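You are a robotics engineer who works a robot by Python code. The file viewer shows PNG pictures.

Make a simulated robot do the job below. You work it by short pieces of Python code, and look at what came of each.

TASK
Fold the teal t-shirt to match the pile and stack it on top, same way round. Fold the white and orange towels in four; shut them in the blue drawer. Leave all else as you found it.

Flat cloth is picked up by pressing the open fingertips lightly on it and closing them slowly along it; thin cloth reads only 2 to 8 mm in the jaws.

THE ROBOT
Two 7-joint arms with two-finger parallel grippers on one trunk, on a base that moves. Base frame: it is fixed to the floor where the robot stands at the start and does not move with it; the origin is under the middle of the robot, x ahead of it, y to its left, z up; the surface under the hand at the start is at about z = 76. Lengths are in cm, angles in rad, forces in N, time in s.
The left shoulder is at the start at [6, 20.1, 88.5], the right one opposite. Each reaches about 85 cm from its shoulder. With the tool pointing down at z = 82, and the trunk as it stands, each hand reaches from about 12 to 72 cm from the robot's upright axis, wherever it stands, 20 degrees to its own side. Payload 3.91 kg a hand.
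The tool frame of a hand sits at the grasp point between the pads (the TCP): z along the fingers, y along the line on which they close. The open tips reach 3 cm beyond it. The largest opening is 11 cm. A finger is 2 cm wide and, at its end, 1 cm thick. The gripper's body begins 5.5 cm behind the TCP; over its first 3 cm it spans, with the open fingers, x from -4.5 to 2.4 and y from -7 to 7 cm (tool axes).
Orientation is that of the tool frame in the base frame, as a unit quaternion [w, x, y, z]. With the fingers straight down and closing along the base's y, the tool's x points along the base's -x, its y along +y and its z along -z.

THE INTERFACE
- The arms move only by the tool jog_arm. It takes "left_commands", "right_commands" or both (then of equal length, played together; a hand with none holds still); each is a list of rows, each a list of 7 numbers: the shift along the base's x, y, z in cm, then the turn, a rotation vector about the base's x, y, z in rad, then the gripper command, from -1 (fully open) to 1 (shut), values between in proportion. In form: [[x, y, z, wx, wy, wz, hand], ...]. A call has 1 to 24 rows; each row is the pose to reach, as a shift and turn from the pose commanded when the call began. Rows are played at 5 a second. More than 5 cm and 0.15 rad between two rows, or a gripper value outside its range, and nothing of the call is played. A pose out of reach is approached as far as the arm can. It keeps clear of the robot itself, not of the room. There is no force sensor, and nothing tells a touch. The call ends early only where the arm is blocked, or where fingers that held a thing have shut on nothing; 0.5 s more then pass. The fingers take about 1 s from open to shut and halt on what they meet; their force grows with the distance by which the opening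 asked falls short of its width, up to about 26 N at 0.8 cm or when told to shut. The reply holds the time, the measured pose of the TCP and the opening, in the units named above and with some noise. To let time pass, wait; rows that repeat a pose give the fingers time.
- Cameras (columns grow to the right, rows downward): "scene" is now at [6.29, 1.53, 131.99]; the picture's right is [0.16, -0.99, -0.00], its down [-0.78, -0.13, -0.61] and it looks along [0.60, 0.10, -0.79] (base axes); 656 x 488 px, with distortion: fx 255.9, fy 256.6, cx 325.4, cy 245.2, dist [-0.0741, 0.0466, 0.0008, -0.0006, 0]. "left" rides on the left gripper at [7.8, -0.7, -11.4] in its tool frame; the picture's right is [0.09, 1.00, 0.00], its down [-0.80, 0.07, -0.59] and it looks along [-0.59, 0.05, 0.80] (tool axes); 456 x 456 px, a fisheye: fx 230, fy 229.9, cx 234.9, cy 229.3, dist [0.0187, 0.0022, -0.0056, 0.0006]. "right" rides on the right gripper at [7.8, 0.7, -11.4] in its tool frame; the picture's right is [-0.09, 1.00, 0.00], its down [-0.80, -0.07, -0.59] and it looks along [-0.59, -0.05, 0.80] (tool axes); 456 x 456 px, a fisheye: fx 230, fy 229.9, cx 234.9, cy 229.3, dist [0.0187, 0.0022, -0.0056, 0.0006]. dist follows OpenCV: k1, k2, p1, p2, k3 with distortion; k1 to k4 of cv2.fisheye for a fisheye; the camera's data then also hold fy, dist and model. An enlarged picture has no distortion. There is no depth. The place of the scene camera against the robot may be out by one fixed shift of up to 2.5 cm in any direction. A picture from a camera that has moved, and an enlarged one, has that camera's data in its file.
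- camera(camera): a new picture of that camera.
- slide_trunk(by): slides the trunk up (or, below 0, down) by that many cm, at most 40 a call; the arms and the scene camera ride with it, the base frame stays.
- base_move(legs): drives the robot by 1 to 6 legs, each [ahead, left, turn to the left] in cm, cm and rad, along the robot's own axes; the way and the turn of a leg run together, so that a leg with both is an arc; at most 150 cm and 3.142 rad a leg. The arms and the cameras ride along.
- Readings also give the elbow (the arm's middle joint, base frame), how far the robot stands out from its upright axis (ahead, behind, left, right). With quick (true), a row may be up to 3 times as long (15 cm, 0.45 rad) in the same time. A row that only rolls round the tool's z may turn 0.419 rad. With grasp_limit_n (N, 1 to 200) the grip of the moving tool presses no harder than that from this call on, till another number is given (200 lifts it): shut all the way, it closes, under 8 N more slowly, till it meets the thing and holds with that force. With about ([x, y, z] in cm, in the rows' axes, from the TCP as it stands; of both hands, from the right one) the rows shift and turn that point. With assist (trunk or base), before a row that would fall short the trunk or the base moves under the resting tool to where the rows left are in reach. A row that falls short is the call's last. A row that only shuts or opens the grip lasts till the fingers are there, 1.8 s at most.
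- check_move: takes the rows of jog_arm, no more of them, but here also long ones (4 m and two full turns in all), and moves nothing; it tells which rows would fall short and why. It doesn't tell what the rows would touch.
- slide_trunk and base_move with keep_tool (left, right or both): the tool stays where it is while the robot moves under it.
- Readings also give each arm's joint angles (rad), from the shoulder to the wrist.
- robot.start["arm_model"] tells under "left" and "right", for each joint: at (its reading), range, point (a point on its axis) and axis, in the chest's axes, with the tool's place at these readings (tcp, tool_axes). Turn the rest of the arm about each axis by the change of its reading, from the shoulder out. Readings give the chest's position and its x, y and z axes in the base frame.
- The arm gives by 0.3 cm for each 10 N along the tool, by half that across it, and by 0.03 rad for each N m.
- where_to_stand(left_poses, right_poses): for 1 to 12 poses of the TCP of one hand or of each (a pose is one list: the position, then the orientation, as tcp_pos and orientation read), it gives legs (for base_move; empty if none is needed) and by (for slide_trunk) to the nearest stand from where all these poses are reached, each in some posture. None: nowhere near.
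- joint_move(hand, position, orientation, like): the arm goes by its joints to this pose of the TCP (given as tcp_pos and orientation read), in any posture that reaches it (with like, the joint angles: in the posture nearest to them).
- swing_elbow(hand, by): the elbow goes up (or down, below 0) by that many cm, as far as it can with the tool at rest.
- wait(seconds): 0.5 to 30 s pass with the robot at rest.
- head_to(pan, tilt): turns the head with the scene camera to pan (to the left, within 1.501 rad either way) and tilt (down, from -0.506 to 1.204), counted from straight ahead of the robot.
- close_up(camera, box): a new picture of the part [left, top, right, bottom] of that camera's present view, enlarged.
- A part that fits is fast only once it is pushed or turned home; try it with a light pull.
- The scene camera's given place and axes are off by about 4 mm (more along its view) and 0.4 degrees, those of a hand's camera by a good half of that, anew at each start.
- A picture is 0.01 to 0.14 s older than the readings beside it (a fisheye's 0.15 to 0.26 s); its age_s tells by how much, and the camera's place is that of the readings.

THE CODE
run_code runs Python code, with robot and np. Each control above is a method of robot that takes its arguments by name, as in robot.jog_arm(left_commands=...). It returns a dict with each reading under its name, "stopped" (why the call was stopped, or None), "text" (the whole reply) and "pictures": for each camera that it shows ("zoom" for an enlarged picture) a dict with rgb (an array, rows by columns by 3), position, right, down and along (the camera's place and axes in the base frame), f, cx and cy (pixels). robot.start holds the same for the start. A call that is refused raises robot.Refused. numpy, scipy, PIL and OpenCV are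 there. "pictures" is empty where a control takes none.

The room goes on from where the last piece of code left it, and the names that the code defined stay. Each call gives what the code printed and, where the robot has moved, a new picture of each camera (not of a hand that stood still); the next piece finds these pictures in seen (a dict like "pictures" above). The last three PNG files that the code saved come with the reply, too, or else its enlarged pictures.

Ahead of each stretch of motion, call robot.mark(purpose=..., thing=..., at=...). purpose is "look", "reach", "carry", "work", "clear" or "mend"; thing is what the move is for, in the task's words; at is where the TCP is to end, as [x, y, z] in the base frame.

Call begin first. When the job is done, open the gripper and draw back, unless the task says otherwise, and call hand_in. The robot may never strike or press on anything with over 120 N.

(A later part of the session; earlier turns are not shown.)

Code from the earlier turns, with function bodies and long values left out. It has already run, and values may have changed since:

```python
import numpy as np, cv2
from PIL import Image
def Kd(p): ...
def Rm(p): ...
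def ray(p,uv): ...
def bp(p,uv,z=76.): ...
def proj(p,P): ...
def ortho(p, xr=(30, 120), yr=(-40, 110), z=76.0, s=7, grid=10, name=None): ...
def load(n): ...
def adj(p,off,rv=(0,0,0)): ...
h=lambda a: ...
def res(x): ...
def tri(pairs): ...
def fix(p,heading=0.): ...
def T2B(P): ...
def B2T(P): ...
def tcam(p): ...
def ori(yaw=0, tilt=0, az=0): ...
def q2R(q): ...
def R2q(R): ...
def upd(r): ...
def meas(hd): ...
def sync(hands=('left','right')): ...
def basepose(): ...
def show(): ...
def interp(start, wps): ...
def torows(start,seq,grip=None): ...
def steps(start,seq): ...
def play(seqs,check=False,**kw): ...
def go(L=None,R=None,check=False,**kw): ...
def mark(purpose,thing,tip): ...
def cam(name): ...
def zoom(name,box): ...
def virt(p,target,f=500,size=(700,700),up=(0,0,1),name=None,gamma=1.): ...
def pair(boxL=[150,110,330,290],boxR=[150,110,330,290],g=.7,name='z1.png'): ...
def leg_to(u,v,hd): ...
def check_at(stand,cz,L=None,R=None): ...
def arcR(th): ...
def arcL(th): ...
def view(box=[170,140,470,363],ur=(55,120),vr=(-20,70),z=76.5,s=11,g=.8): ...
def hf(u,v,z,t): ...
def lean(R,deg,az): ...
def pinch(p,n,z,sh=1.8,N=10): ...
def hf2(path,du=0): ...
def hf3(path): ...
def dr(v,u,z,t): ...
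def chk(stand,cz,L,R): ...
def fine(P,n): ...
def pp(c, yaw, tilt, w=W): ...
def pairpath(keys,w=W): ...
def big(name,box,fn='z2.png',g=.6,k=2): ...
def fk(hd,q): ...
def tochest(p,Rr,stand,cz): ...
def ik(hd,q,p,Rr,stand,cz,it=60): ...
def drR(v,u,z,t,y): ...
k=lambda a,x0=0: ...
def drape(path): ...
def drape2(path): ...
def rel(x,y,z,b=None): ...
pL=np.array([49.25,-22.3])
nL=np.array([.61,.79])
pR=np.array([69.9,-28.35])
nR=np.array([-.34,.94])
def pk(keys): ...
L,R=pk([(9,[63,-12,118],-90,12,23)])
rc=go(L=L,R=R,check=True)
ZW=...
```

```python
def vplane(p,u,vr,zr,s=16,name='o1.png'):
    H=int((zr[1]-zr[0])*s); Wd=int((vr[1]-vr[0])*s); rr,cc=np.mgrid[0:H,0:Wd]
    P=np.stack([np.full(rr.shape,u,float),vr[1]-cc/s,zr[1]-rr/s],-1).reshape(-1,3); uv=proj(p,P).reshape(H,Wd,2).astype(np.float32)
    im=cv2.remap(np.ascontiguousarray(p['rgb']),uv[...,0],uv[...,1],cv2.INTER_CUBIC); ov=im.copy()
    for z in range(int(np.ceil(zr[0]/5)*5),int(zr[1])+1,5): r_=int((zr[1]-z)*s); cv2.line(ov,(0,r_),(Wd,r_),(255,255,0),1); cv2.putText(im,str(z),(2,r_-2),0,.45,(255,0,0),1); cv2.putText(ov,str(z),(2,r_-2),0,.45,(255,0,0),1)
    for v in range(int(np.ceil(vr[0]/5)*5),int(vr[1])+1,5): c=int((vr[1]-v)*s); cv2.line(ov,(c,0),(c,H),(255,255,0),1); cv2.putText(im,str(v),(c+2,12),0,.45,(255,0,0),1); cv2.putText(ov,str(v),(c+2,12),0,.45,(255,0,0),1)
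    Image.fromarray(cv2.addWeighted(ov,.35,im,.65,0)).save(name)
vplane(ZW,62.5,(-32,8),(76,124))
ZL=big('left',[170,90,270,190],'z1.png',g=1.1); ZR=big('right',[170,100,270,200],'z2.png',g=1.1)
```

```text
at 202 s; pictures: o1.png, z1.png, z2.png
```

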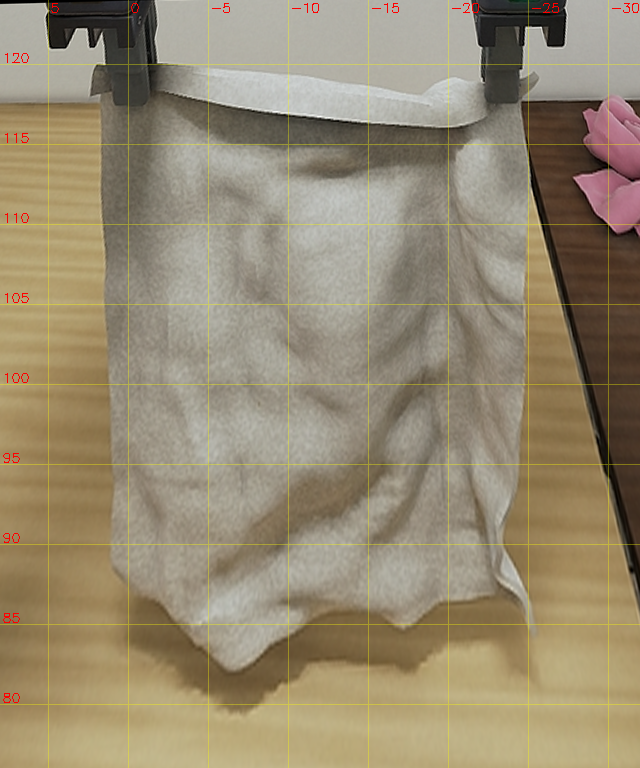

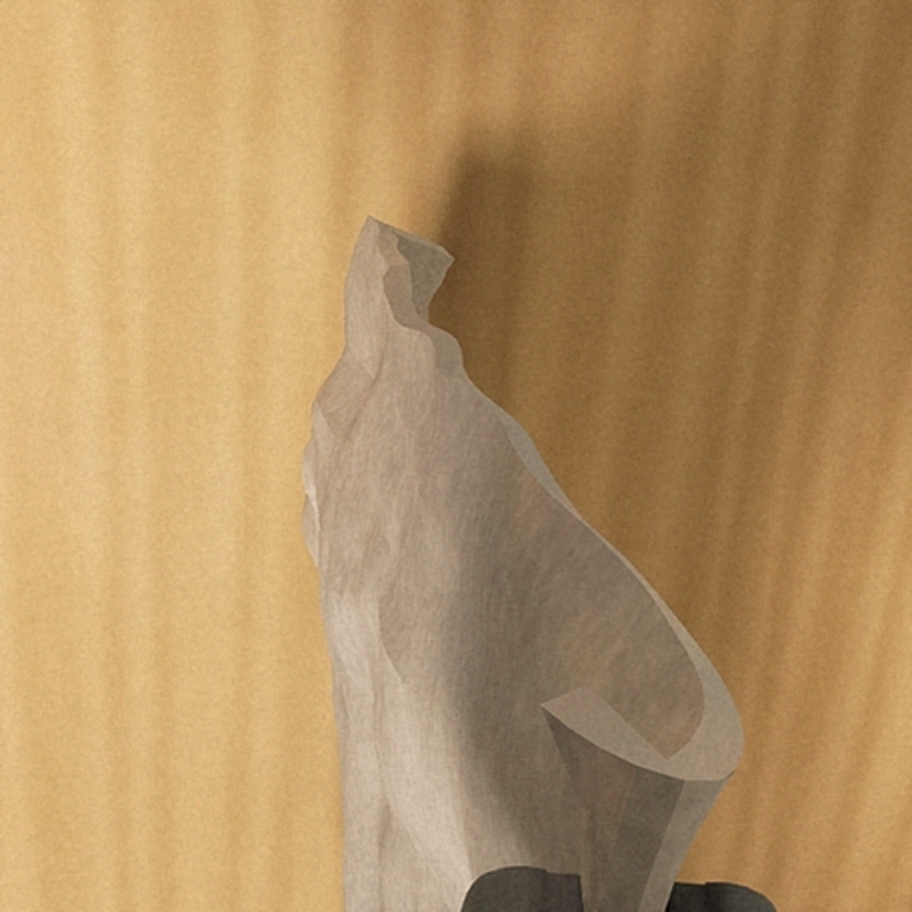

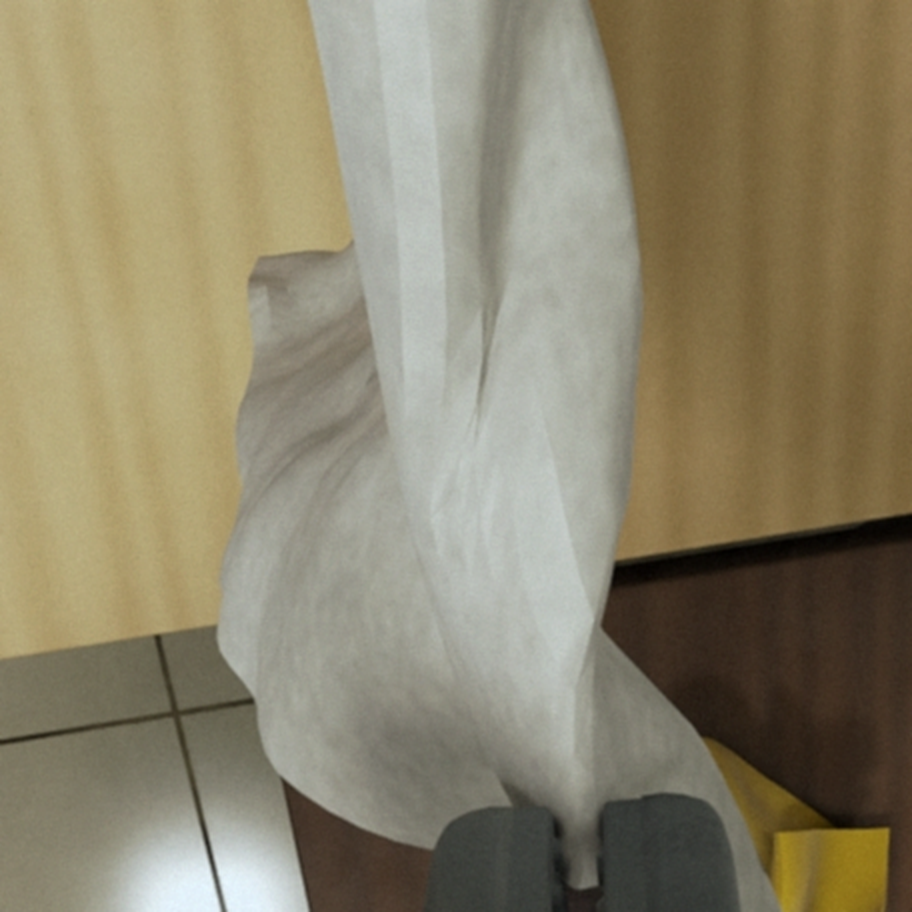

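```python
vc=-9
L,R=pk([(7,[49,vc,113],-90,8,23.3),(10,[49,vc,108.5],-90,5,23.4),(14,[55,vc,103],-90,0,23.5),(19,[66,vc,95.5],-90,0,23.5),(24,[75.5,vc,89],-90,5,23.5)])
rc=go(L=L,R=R,check=True)
if 'every row' in rc['text']:
    r=go(L=L,R=R); show(); ZW=big('scene',[220,140,420,300],'z2.png',g=1.0); ortho(ZW,(42,90),(-30,12),s=18,z=76.4,grid=5,name='o1.png')
```

```text
left rows 24 max step 3.33 0.022
right rows 24 max step 3.32 0.022
every row is in reach
left tip [75.47  2.79 88.82] err [-0.03  0.04 -0.18] rot err 0.011 open 0.6 q [-0.086, 1.014, -0.094, 1.094, -0.323, 0.984, -1.363] elbow [ 46.   8. 128.]
right tip [ 75.46 -20.62  88.89] err [-0.04  0.13 -0.11] rot err 0.004 open 0.3 q [-0.447, 1.194, -0.407, 0.96, 0.024, 1.03, 1.826] elbow [ 46. -27. 126.]
base [ 11.5  -15.78  -0.01] chest z 109.86 t 206.9 stopped None
at 207 s; pictures: scene, right, left, z2.png, o1.png
```

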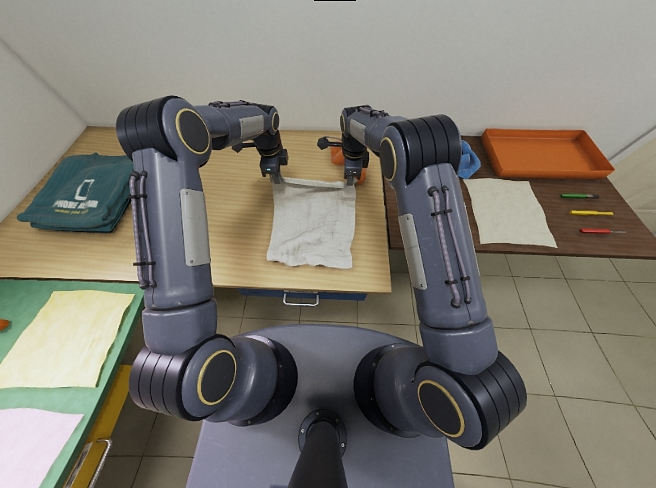

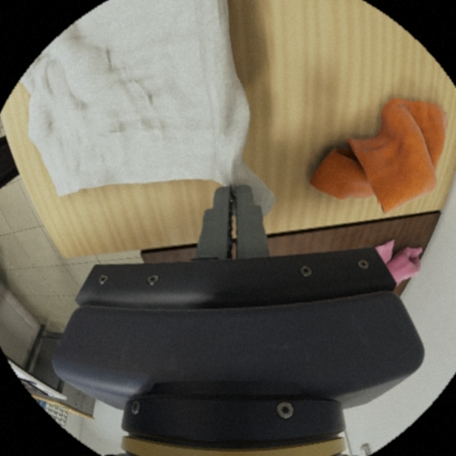

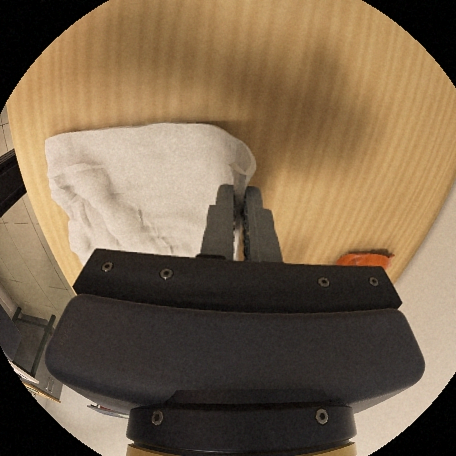

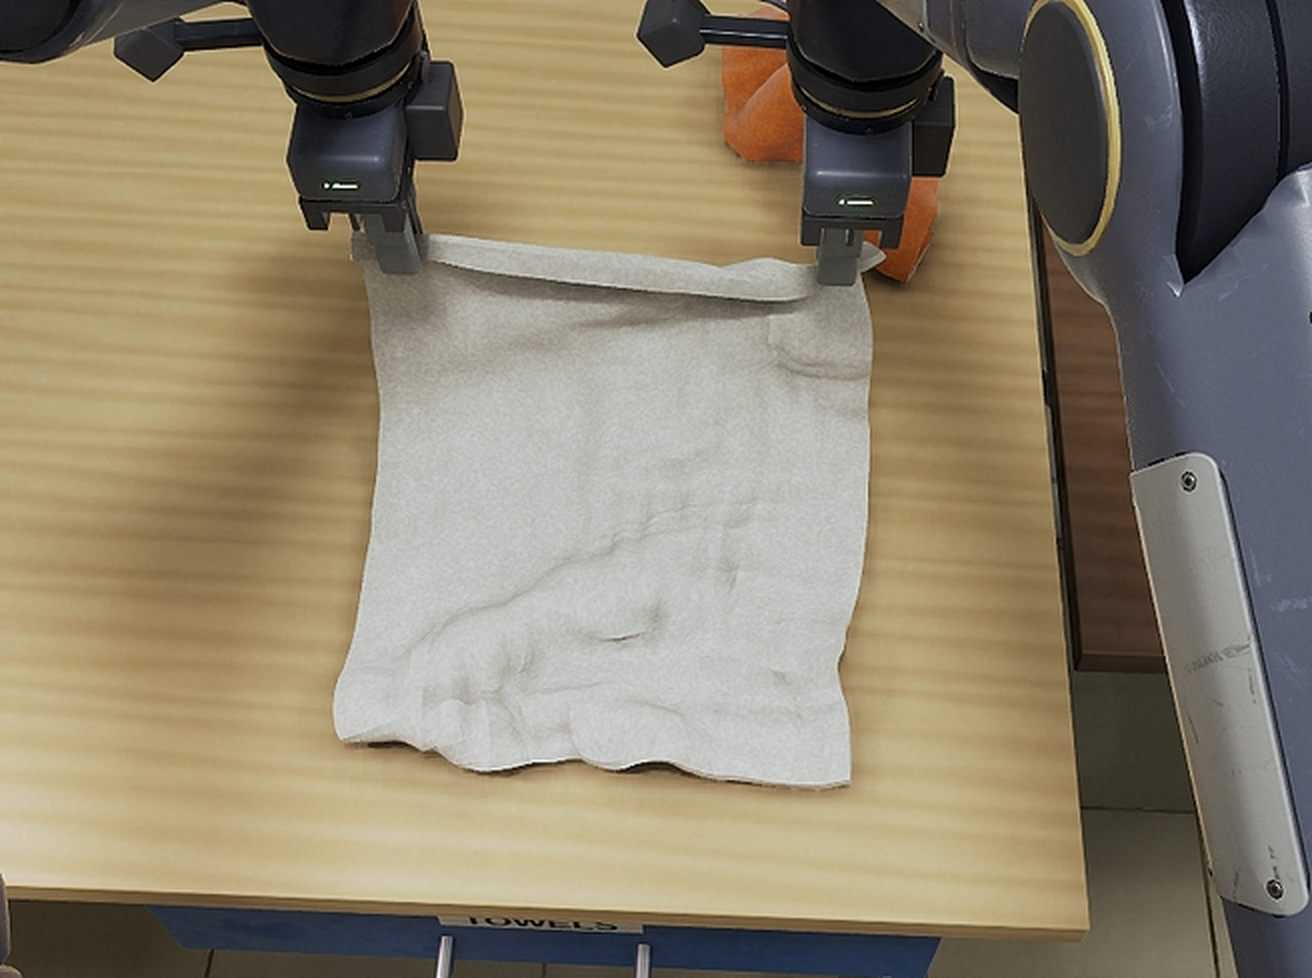

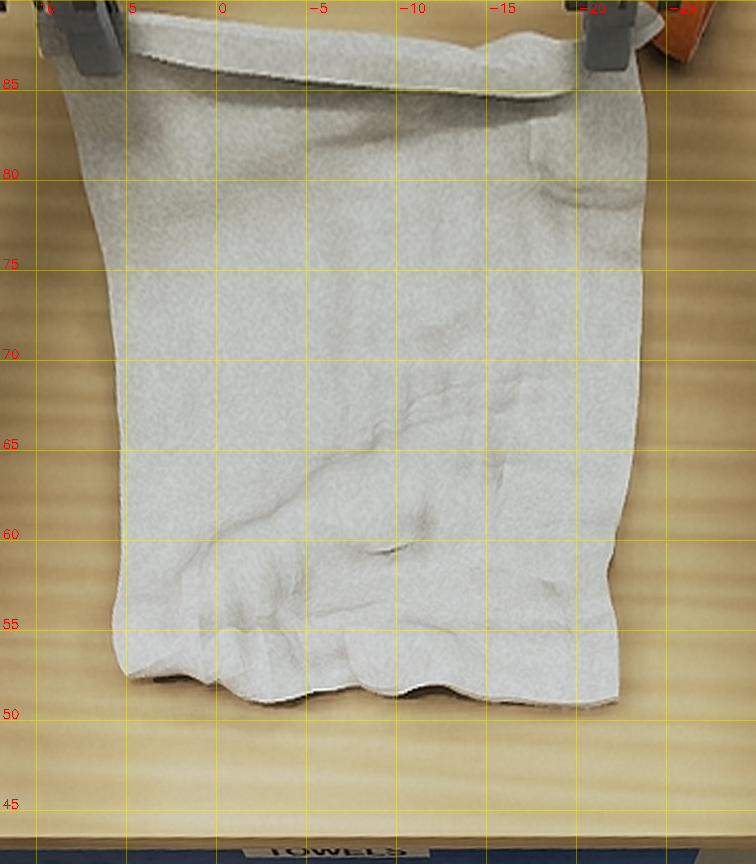

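```python
L,R=pk([(5,[71,vc,91],-90,14,23.5),(9,[66.5,vc,89],-90,24,23.5),(15,[60,vc+.2,83],-90,38,23.5),(20,[55.8,vc+.3,79.3],-89,45,23.5)])
rc=go(L=L,R=R,check=True)
if 'every row' in rc['text']:
    r=go(L=L,R=R); show(); ZW=big('scene',[220,170,420,320],'z2.png',g=1.0); ortho(ZW,(42,80),(-30,12),s=18,z=77,grid=5,name='o1.png'); pair([120,80,400,360],[110,30,390,310],g=1)
```

```text
left rows 20 max step 1.69 0.044
right rows 20 max step 1.69 0.044
every row is in reach
left tip [55.61  3.12 79.24] err [ 0.02  0.07 -0.06] rot err 0.005 open 0.6 q [-0.333, 1.169, -0.469, 2.346, 0.049, -1.059, -1.431] elbow [ 47.  -1. 126.]
right tip [ 55.97 -20.42  79.3 ] err [-0.04  0.03  0.  ] rot err 0.001 open 0.3 q [-1.119, 1.454, -0.648, 2.194, 0.291, -0.672, 2.244] elbow [ 32.  -9. 124.]
base [ 11.5  -15.78  -0.01] chest z 109.89 t 212.7 stopped None
at 213 s; pictures: scene, right, left, z2.png, o1.png, z1.png
```

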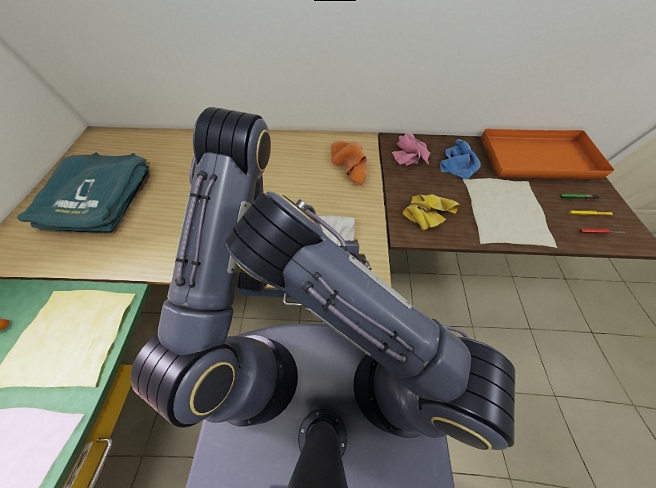

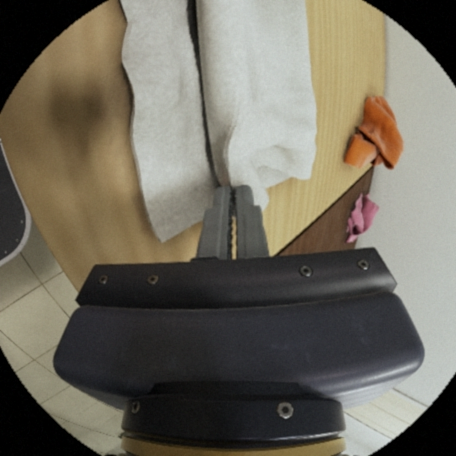

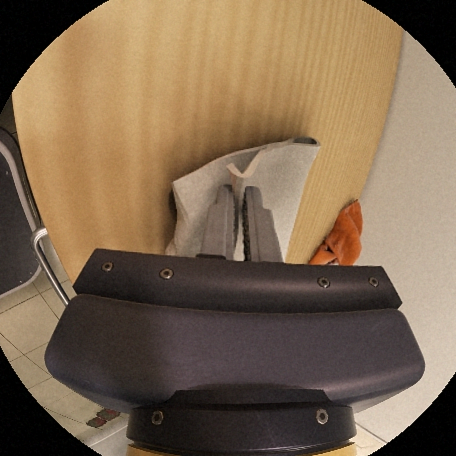

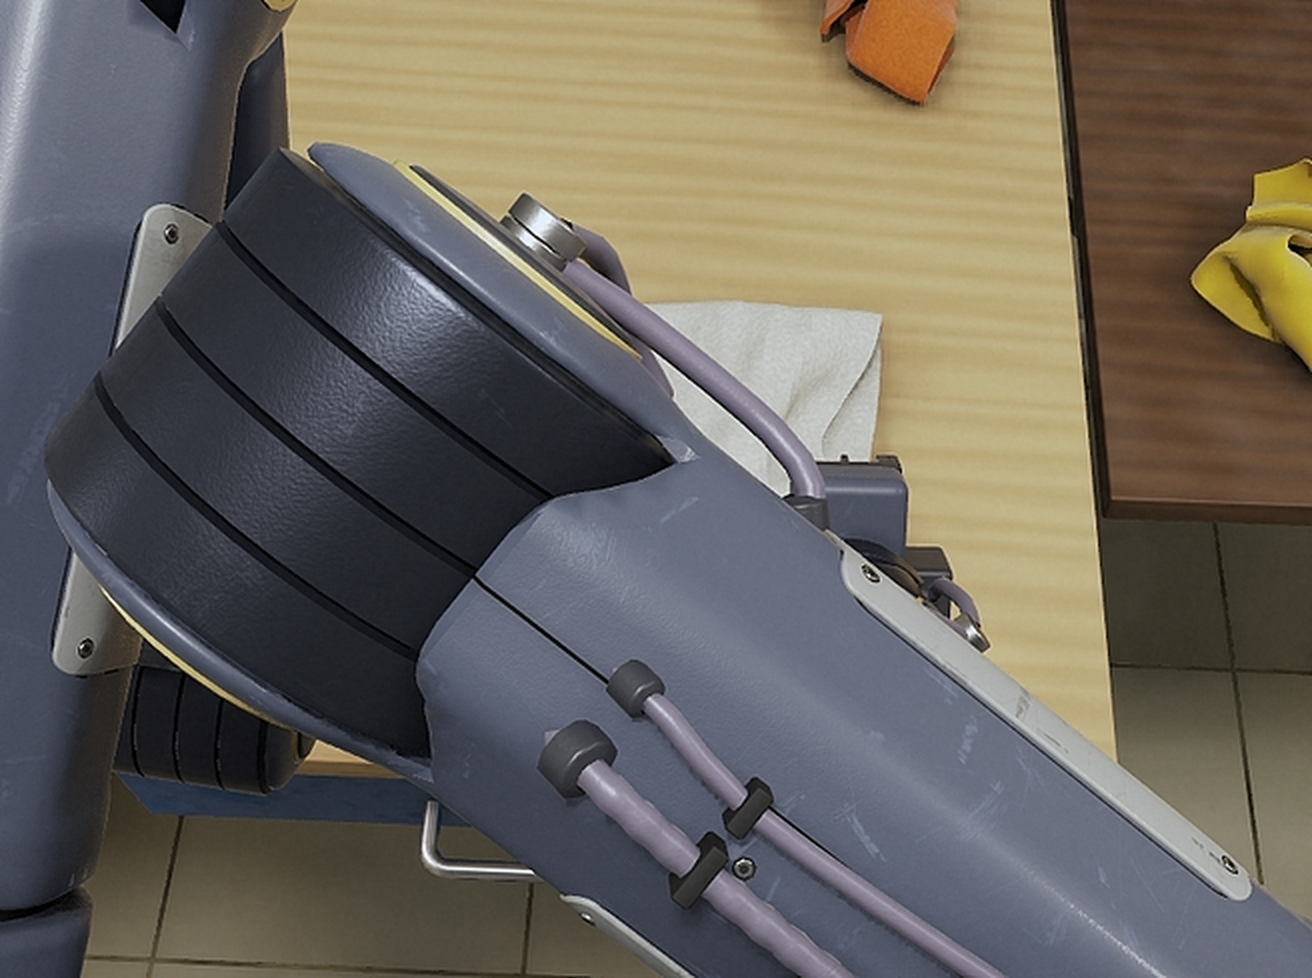

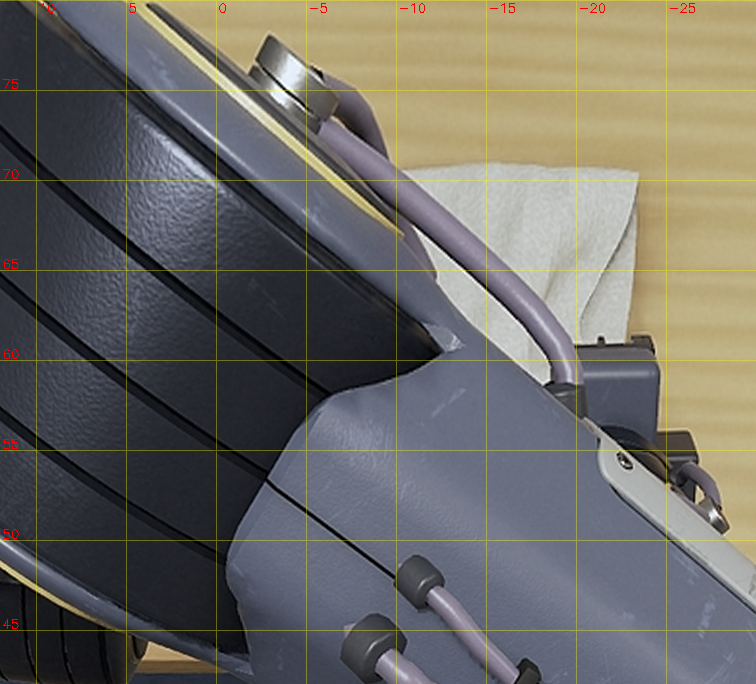

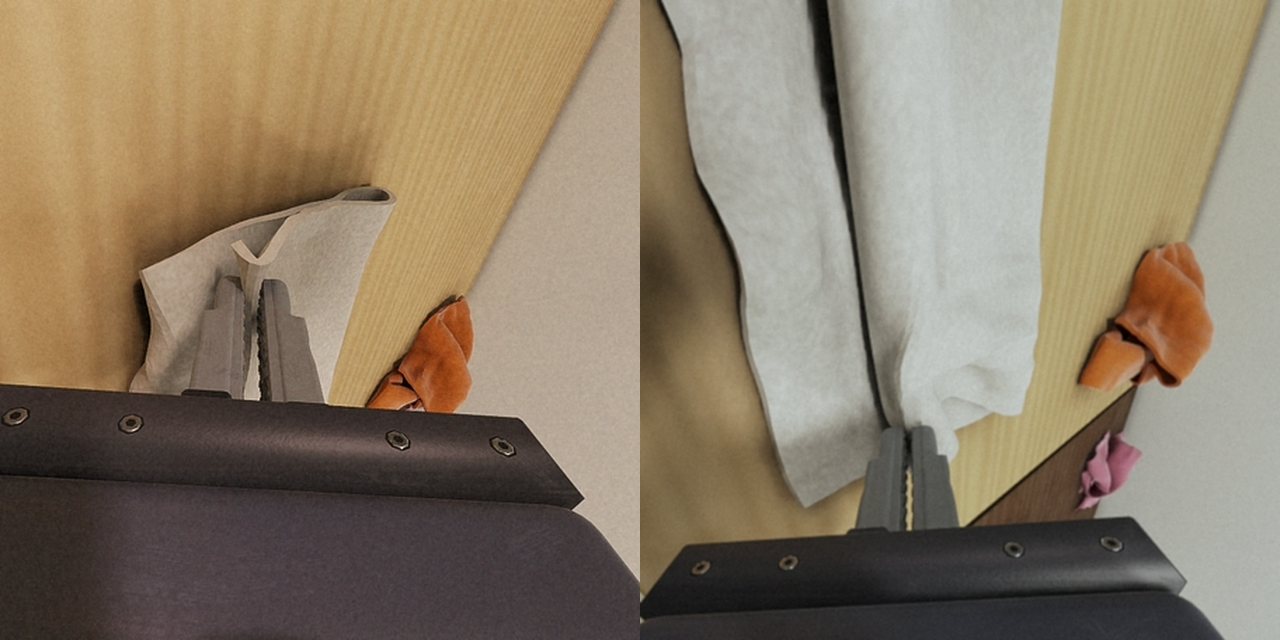

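```python
CL=cam('left'); CR=cam('right')
print('lower corners',bp(CL,[[173,181]],76.6),bp(CR,[[162,241]],76.4),'fold',bp(CL,[[321,144]],77),bp(CR,[[309,180]],77.2))
def pk2(keys):
    L=[];R=[]
    for t,c,yaw,tilt,w,g in keys:
        l,r_=pp(c,yaw,tilt,w); L.append((t,l[0],l[1],g)); R.append((t,r_[0],r_[1],g))
    return L,R
v0=vc+.3
L,R=pk2([(3,[54.4,v0,78.2],-89,43,23.5,0),(4,[54.3,v0,78.3],-89,43,23.5,1.6),(5,[54.2,v0,78.5],-89,43,23.5,3),(6,[54,v0,78.5],-89,42,23.5,3),(10,[50.8,v0,79],-89,34,23.5,3.2),(16,[50,v0,86],-88,12,25,4),(21,[52,v0,93],-85,0,32,4.5)])
rc=go(L=L,R=R,check=True)
```

```text
lower corners [[52.11  4.25 76.6 ]] [[ 50.89 -22.83  76.4 ]] fold [[73.51  4.8  77.  ]] [[ 71.12 -24.89  77.2 ]]
left rows 21 max step 1.82 0.064
right rows 21 max step 2.02 0.064
every row is in reach
at 213 s; pictures: scene
```

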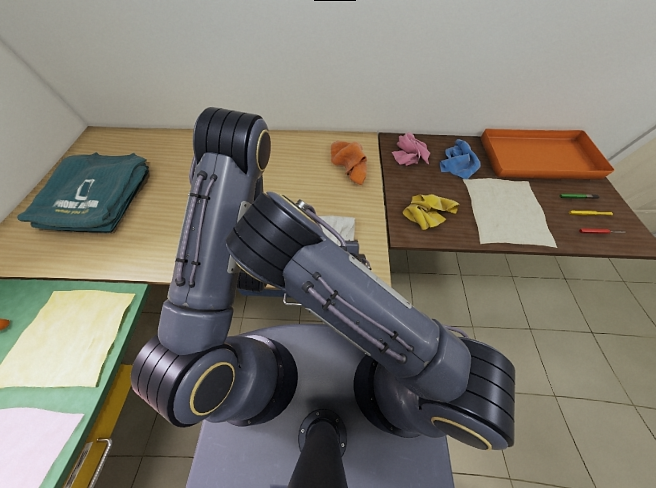

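```python
v0=vc+.1
L,R=pk2([(3,[54.4,v0,78.2],-92.5,43,23.5,0),(4,[54.3,v0,78.3],-92.5,43,23.5,1.6),(5,[54.2,v0,78.5],-92.5,43,23.5,3),(6,[54,v0,78.5],-92.5,42,23.5,3),(10,[50.8,v0,79],-92,34,23.5,3.2),(16,[50,v0,86],-90,12,27,4),(22,[52,v0,93],-90,0,38,4.5)])
rc=go(L=L,R=R,check=True)
if 'every row' in rc['text']:
    mark('clear','white towel',[52,10,93])
    r=go(L=L,R=R); show(); ZW=big('scene',[235,185,395,305],'z2.png',g=1.0); ortho(ZW,(42,80),(-30,12),s=18,z=77,grid=5,name='o1.png')
```

```text
left rows 22 max step 1.80 0.064
right rows 22 max step 1.79 0.064
every row is in reach
left tip [51.99 10.2  92.97] err [-0.01  0.1  -0.03] rot err 0.003 open 4.5 q [-0.393, 0.456, -0.6, 2.005, -0.148, 0.7, -1.602] elbow [ 31.   9. 140.]
right tip [ 52.   -27.96  93.03] err [ 0.   -0.06  0.03] rot err 0.003 open 4.5 q [-0.695, 0.606, -0.525, 1.976, -0.077, 0.714, 1.861] elbow [ 32. -34. 140.]
base [ 11.5  -15.78  -0.01] chest z 109.85 t 217.7 stopped None
at 218 s; pictures: scene, right, left, z2.png, o1.png
```

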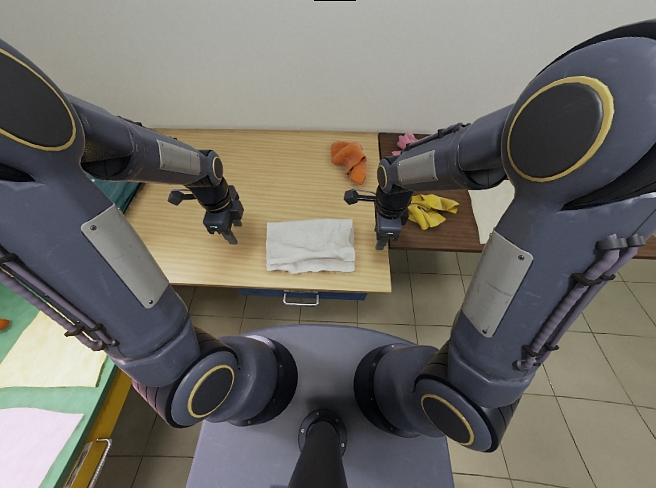

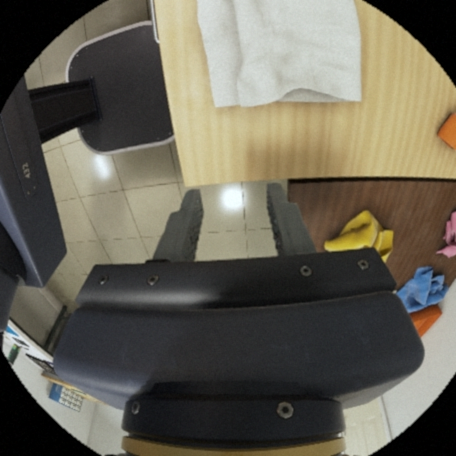

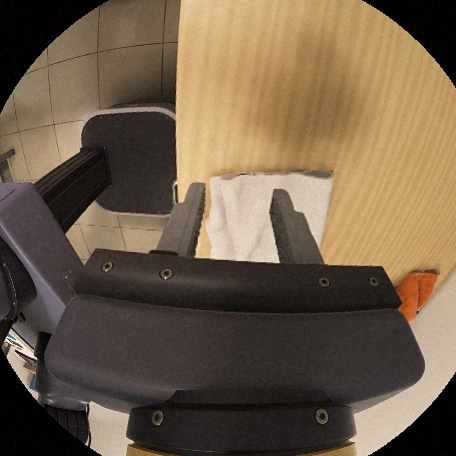

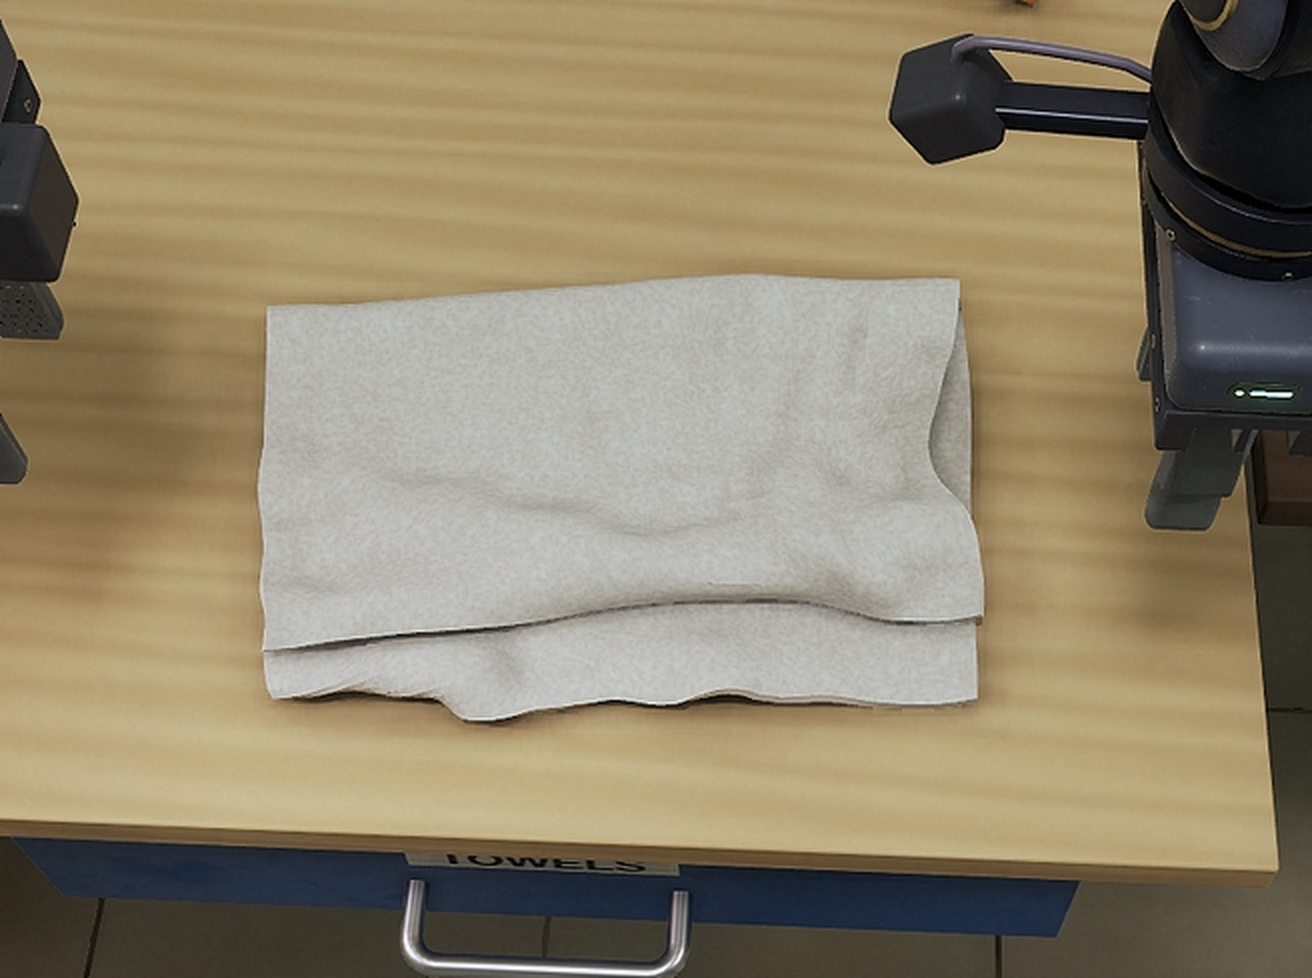

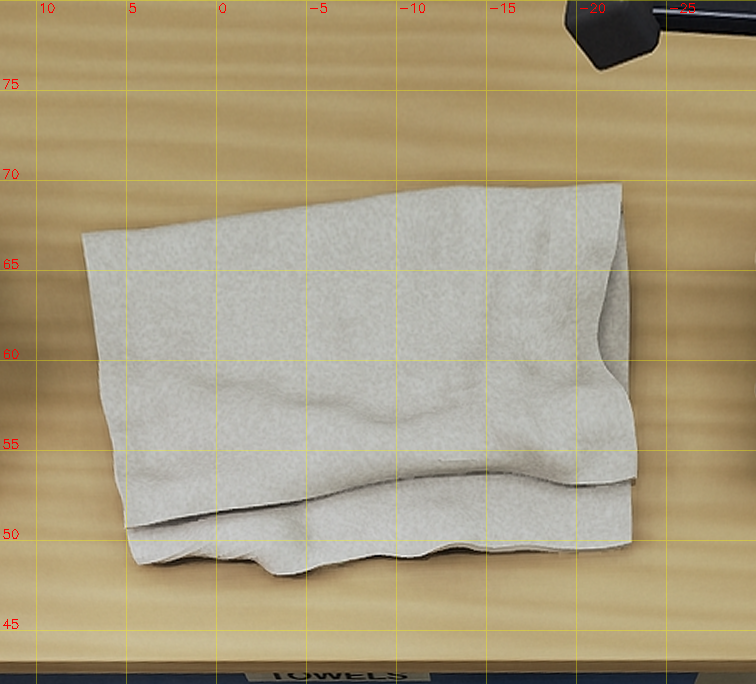

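```python
mark('mend','white towel',[52.6,2.8,76.6])
L=[(8,[52.6,2.9,82],ori(-85),3.6)]; R=[(8,[54.6,-21,82],ori(-90),3.6)]
rc=go(L=L,R=R,check=True)
if 'every row' in rc['text']:
    r=go(L=L,R=R); show()
    CL=cam('left'); CR=cam('right')
    ZL=zoom('left',[150,100,330,280]); ZR=zoom('right',[150,100,330,280])
    a=ortho(ZL,(45,61),(-6,10),s=38,z=76.8,grid=2); b=ortho(ZR,(45,61),(-28,-12),s=38,z=76.8,grid=2); Image.fromarray(np.hstack([a,b])).save('o1.png'); pair([150,110,330,290],[120,60,340,280],g=1.1)
```

```text
left rows 8 max step 1.65 0.011
right rows 8 max step 1.66 0.000
every row is in reach
left tip [52.58  2.96 81.96] err [-0.02  0.06 -0.04] rot err 0.004 open 3.6 q [-0.394, 0.831, -0.494, 2.009, 0.01, 0.379, -1.443] elbow [ 41.   3. 135.]
right tip [ 54.59 -21.04  82.03] err [-0.01 -0.04  0.03] rot err 0.006 open 3.72 q [-0.649, 0.998, -0.414, 1.82, 0.037, 0.503, 1.922] elbow [ 40. -26. 133.]
base [ 11.5  -15.78  -0.01] chest z 109.85 t 220.5 stopped None
at 221 s; pictures: scene, right, left, o1.png, z1.png
```

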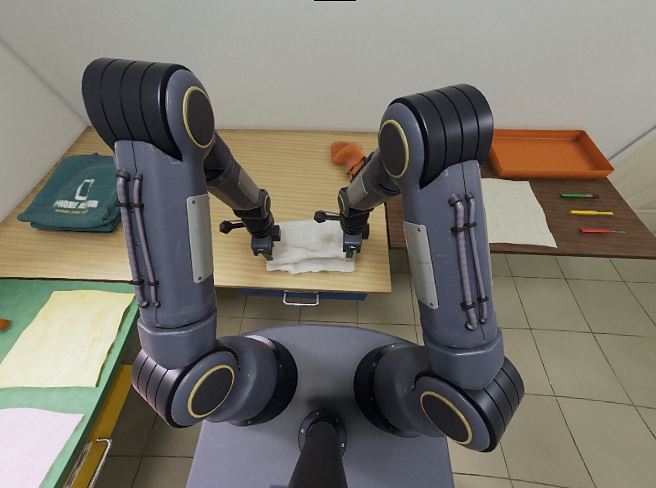

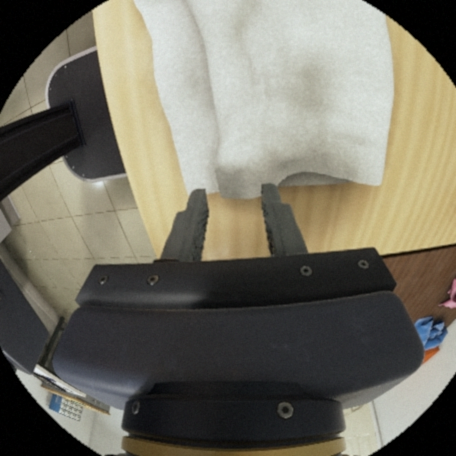

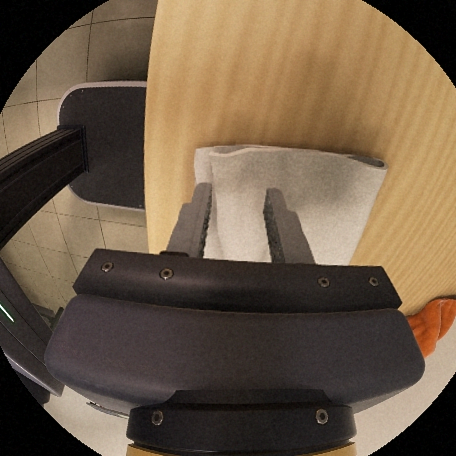

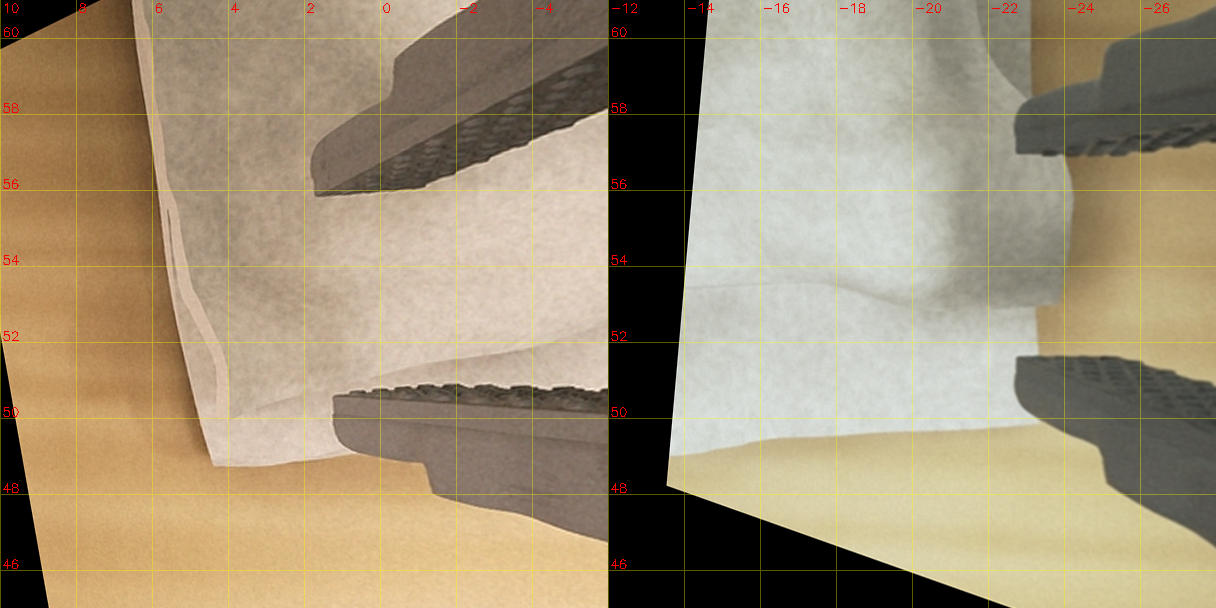

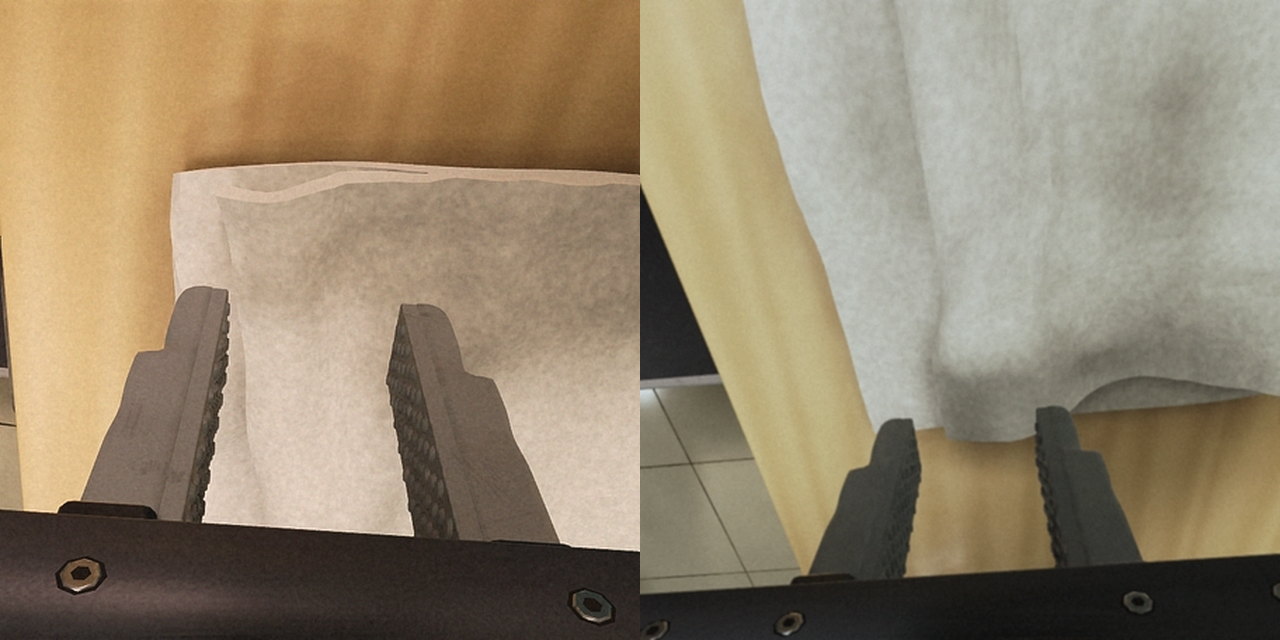

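```python
pL=np.array([51.95,2.1]); nL=np.array([.985,.17]); pR=np.array([54.3,-21.2]); nR=np.array([1.,0])
L=[(4,[*pL,77.6],lean(ori(-80),1,10),3.6),(6,[*pL,76.5],None,None)]
R=[(4,[*pR,77.6],lean(ori(-90),1,0),3.7),(6,[*pR,76.5],None,None)]
r=go(L=L,R=R); show(); pair(g=1.1,name='z2.png')
r=go(L=pinch(pL,nL,76.5,1.6,8),R=pinch(pR,nR,76.5,1.7,8)); show(); pair(g=1.1)
```

```text
left tip [51.95  2.19 76.67] err [0.   0.09 0.17] rot err 0.004 open 3.6 q [-0.34, 0.984, -0.449, 2.007, 0.061, 0.208, -1.374] elbow [ 44.   2. 131.]
right tip [ 54.37 -21.23  76.59] err [ 0.07 -0.03  0.09] rot err 0.005 open 2.67 q [-0.588, 1.129, -0.386, 1.813, 0.058, 0.347, 1.901] elbow [ 43. -25. 129.]
base [ 11.5  -15.78  -0.01] chest z 109.85 t 222.8 stopped None
left tip [53.45  2.36 76.68] err [-0.08 -0.01  0.18] rot err 0.003 open 0.75 q [-0.319, 0.99, -0.442, 1.953, 0.054, 0.25, -1.379] elbow [ 45.   2. 130.]
right tip [ 55.9  -21.25  76.65] err [-0.1  -0.05  0.15] rot err 0.004 open 0.66 q [-0.576, 1.143, -0.391, 1.752, 0.056, 0.394, 1.89] elbow [ 43. -25. 129.]
base [ 11.5  -15.78  -0.01] chest z 109.85 t 225.9 stopped None
at 226 s; pictures: scene, right, left, z2.png, z1.png
```

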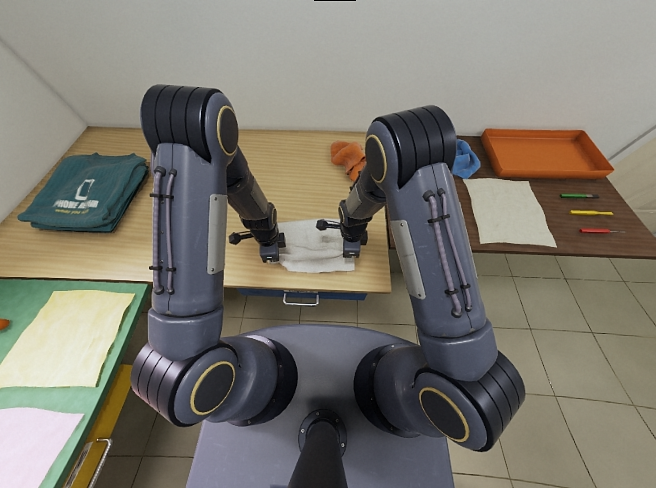

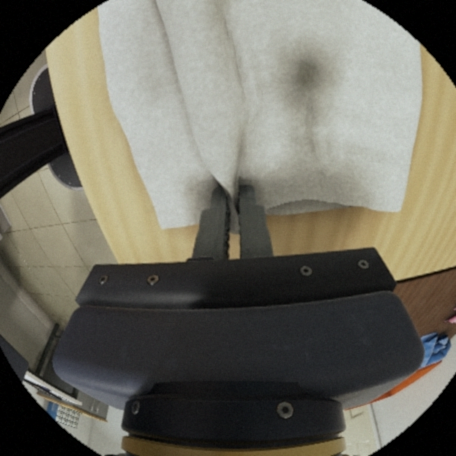

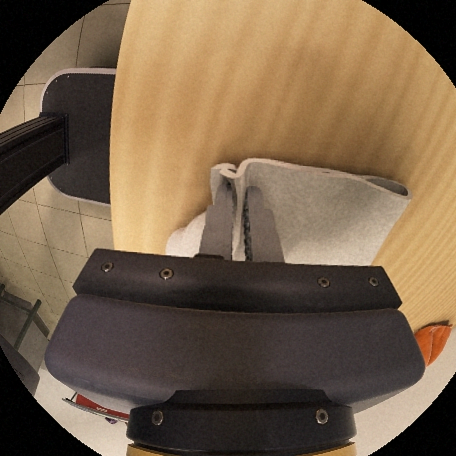

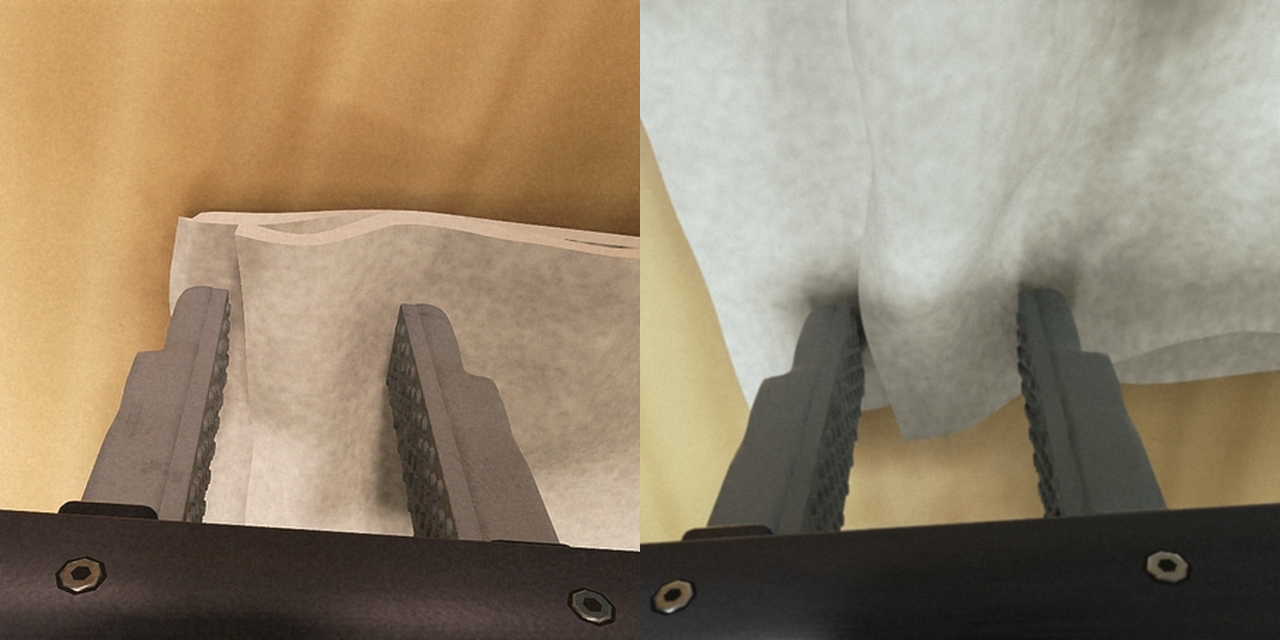

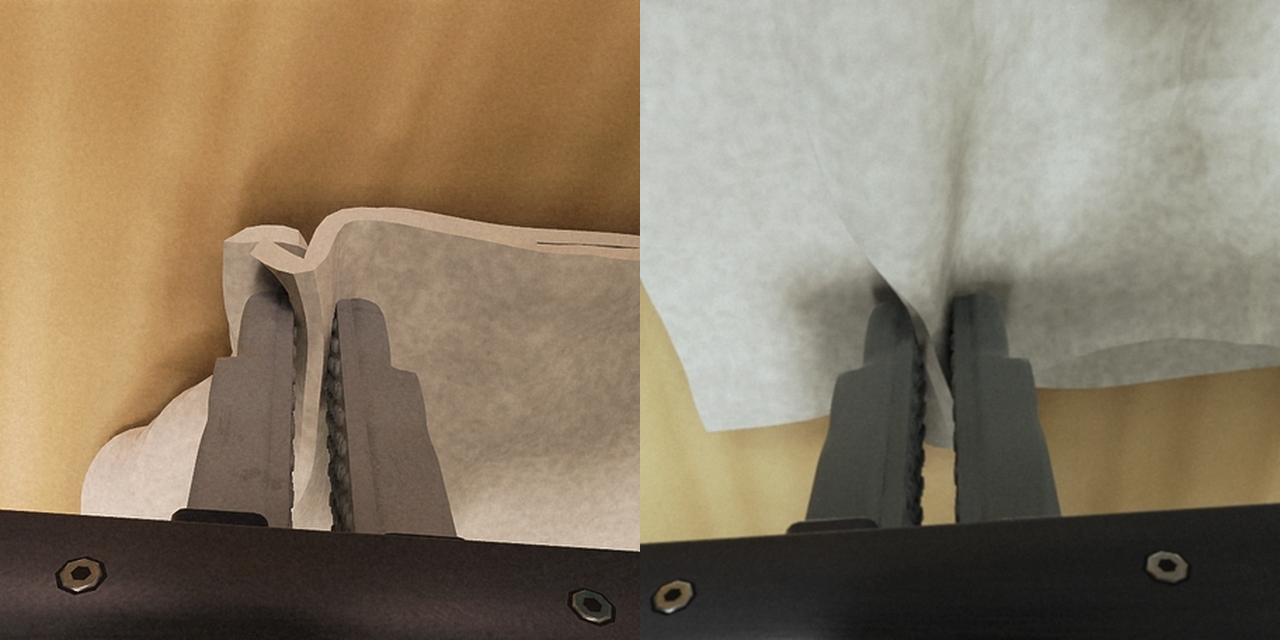

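```python
L=[(6,[55.5,2.5,80.5],ori(-84,8),0)]; R=[(6,[58.5,-21.2,82],ori(-90,8),0)]
r=go(L=L,R=R); show(); pair([140,100,360,320],[120,70,340,290],g=1.1); ZW=big('scene',[235,185,395,305],'z2.png',g=1.0)
```

```text
left tip [55.52  2.51 80.48] err [ 0.02  0.01 -0.02] rot err 0.001 open 0.66 q [-0.372, 0.878, -0.471, 2.012, 0.002, 0.187, -1.407] elbow [ 42.   3. 133.]
right tip [ 58.47 -21.22  82.04] err [-0.03 -0.02  0.04] rot err 0.005 open 0.6 q [-0.67, 1.021, -0.463, 1.801, 0.045, 0.379, 1.906] elbow [ 40. -25. 133.]
base [ 11.5  -15.78  -0.01] chest z 109.85 t 227.4 stopped None
at 228 s; pictures: scene, right, left, z1.png, z2.png
```

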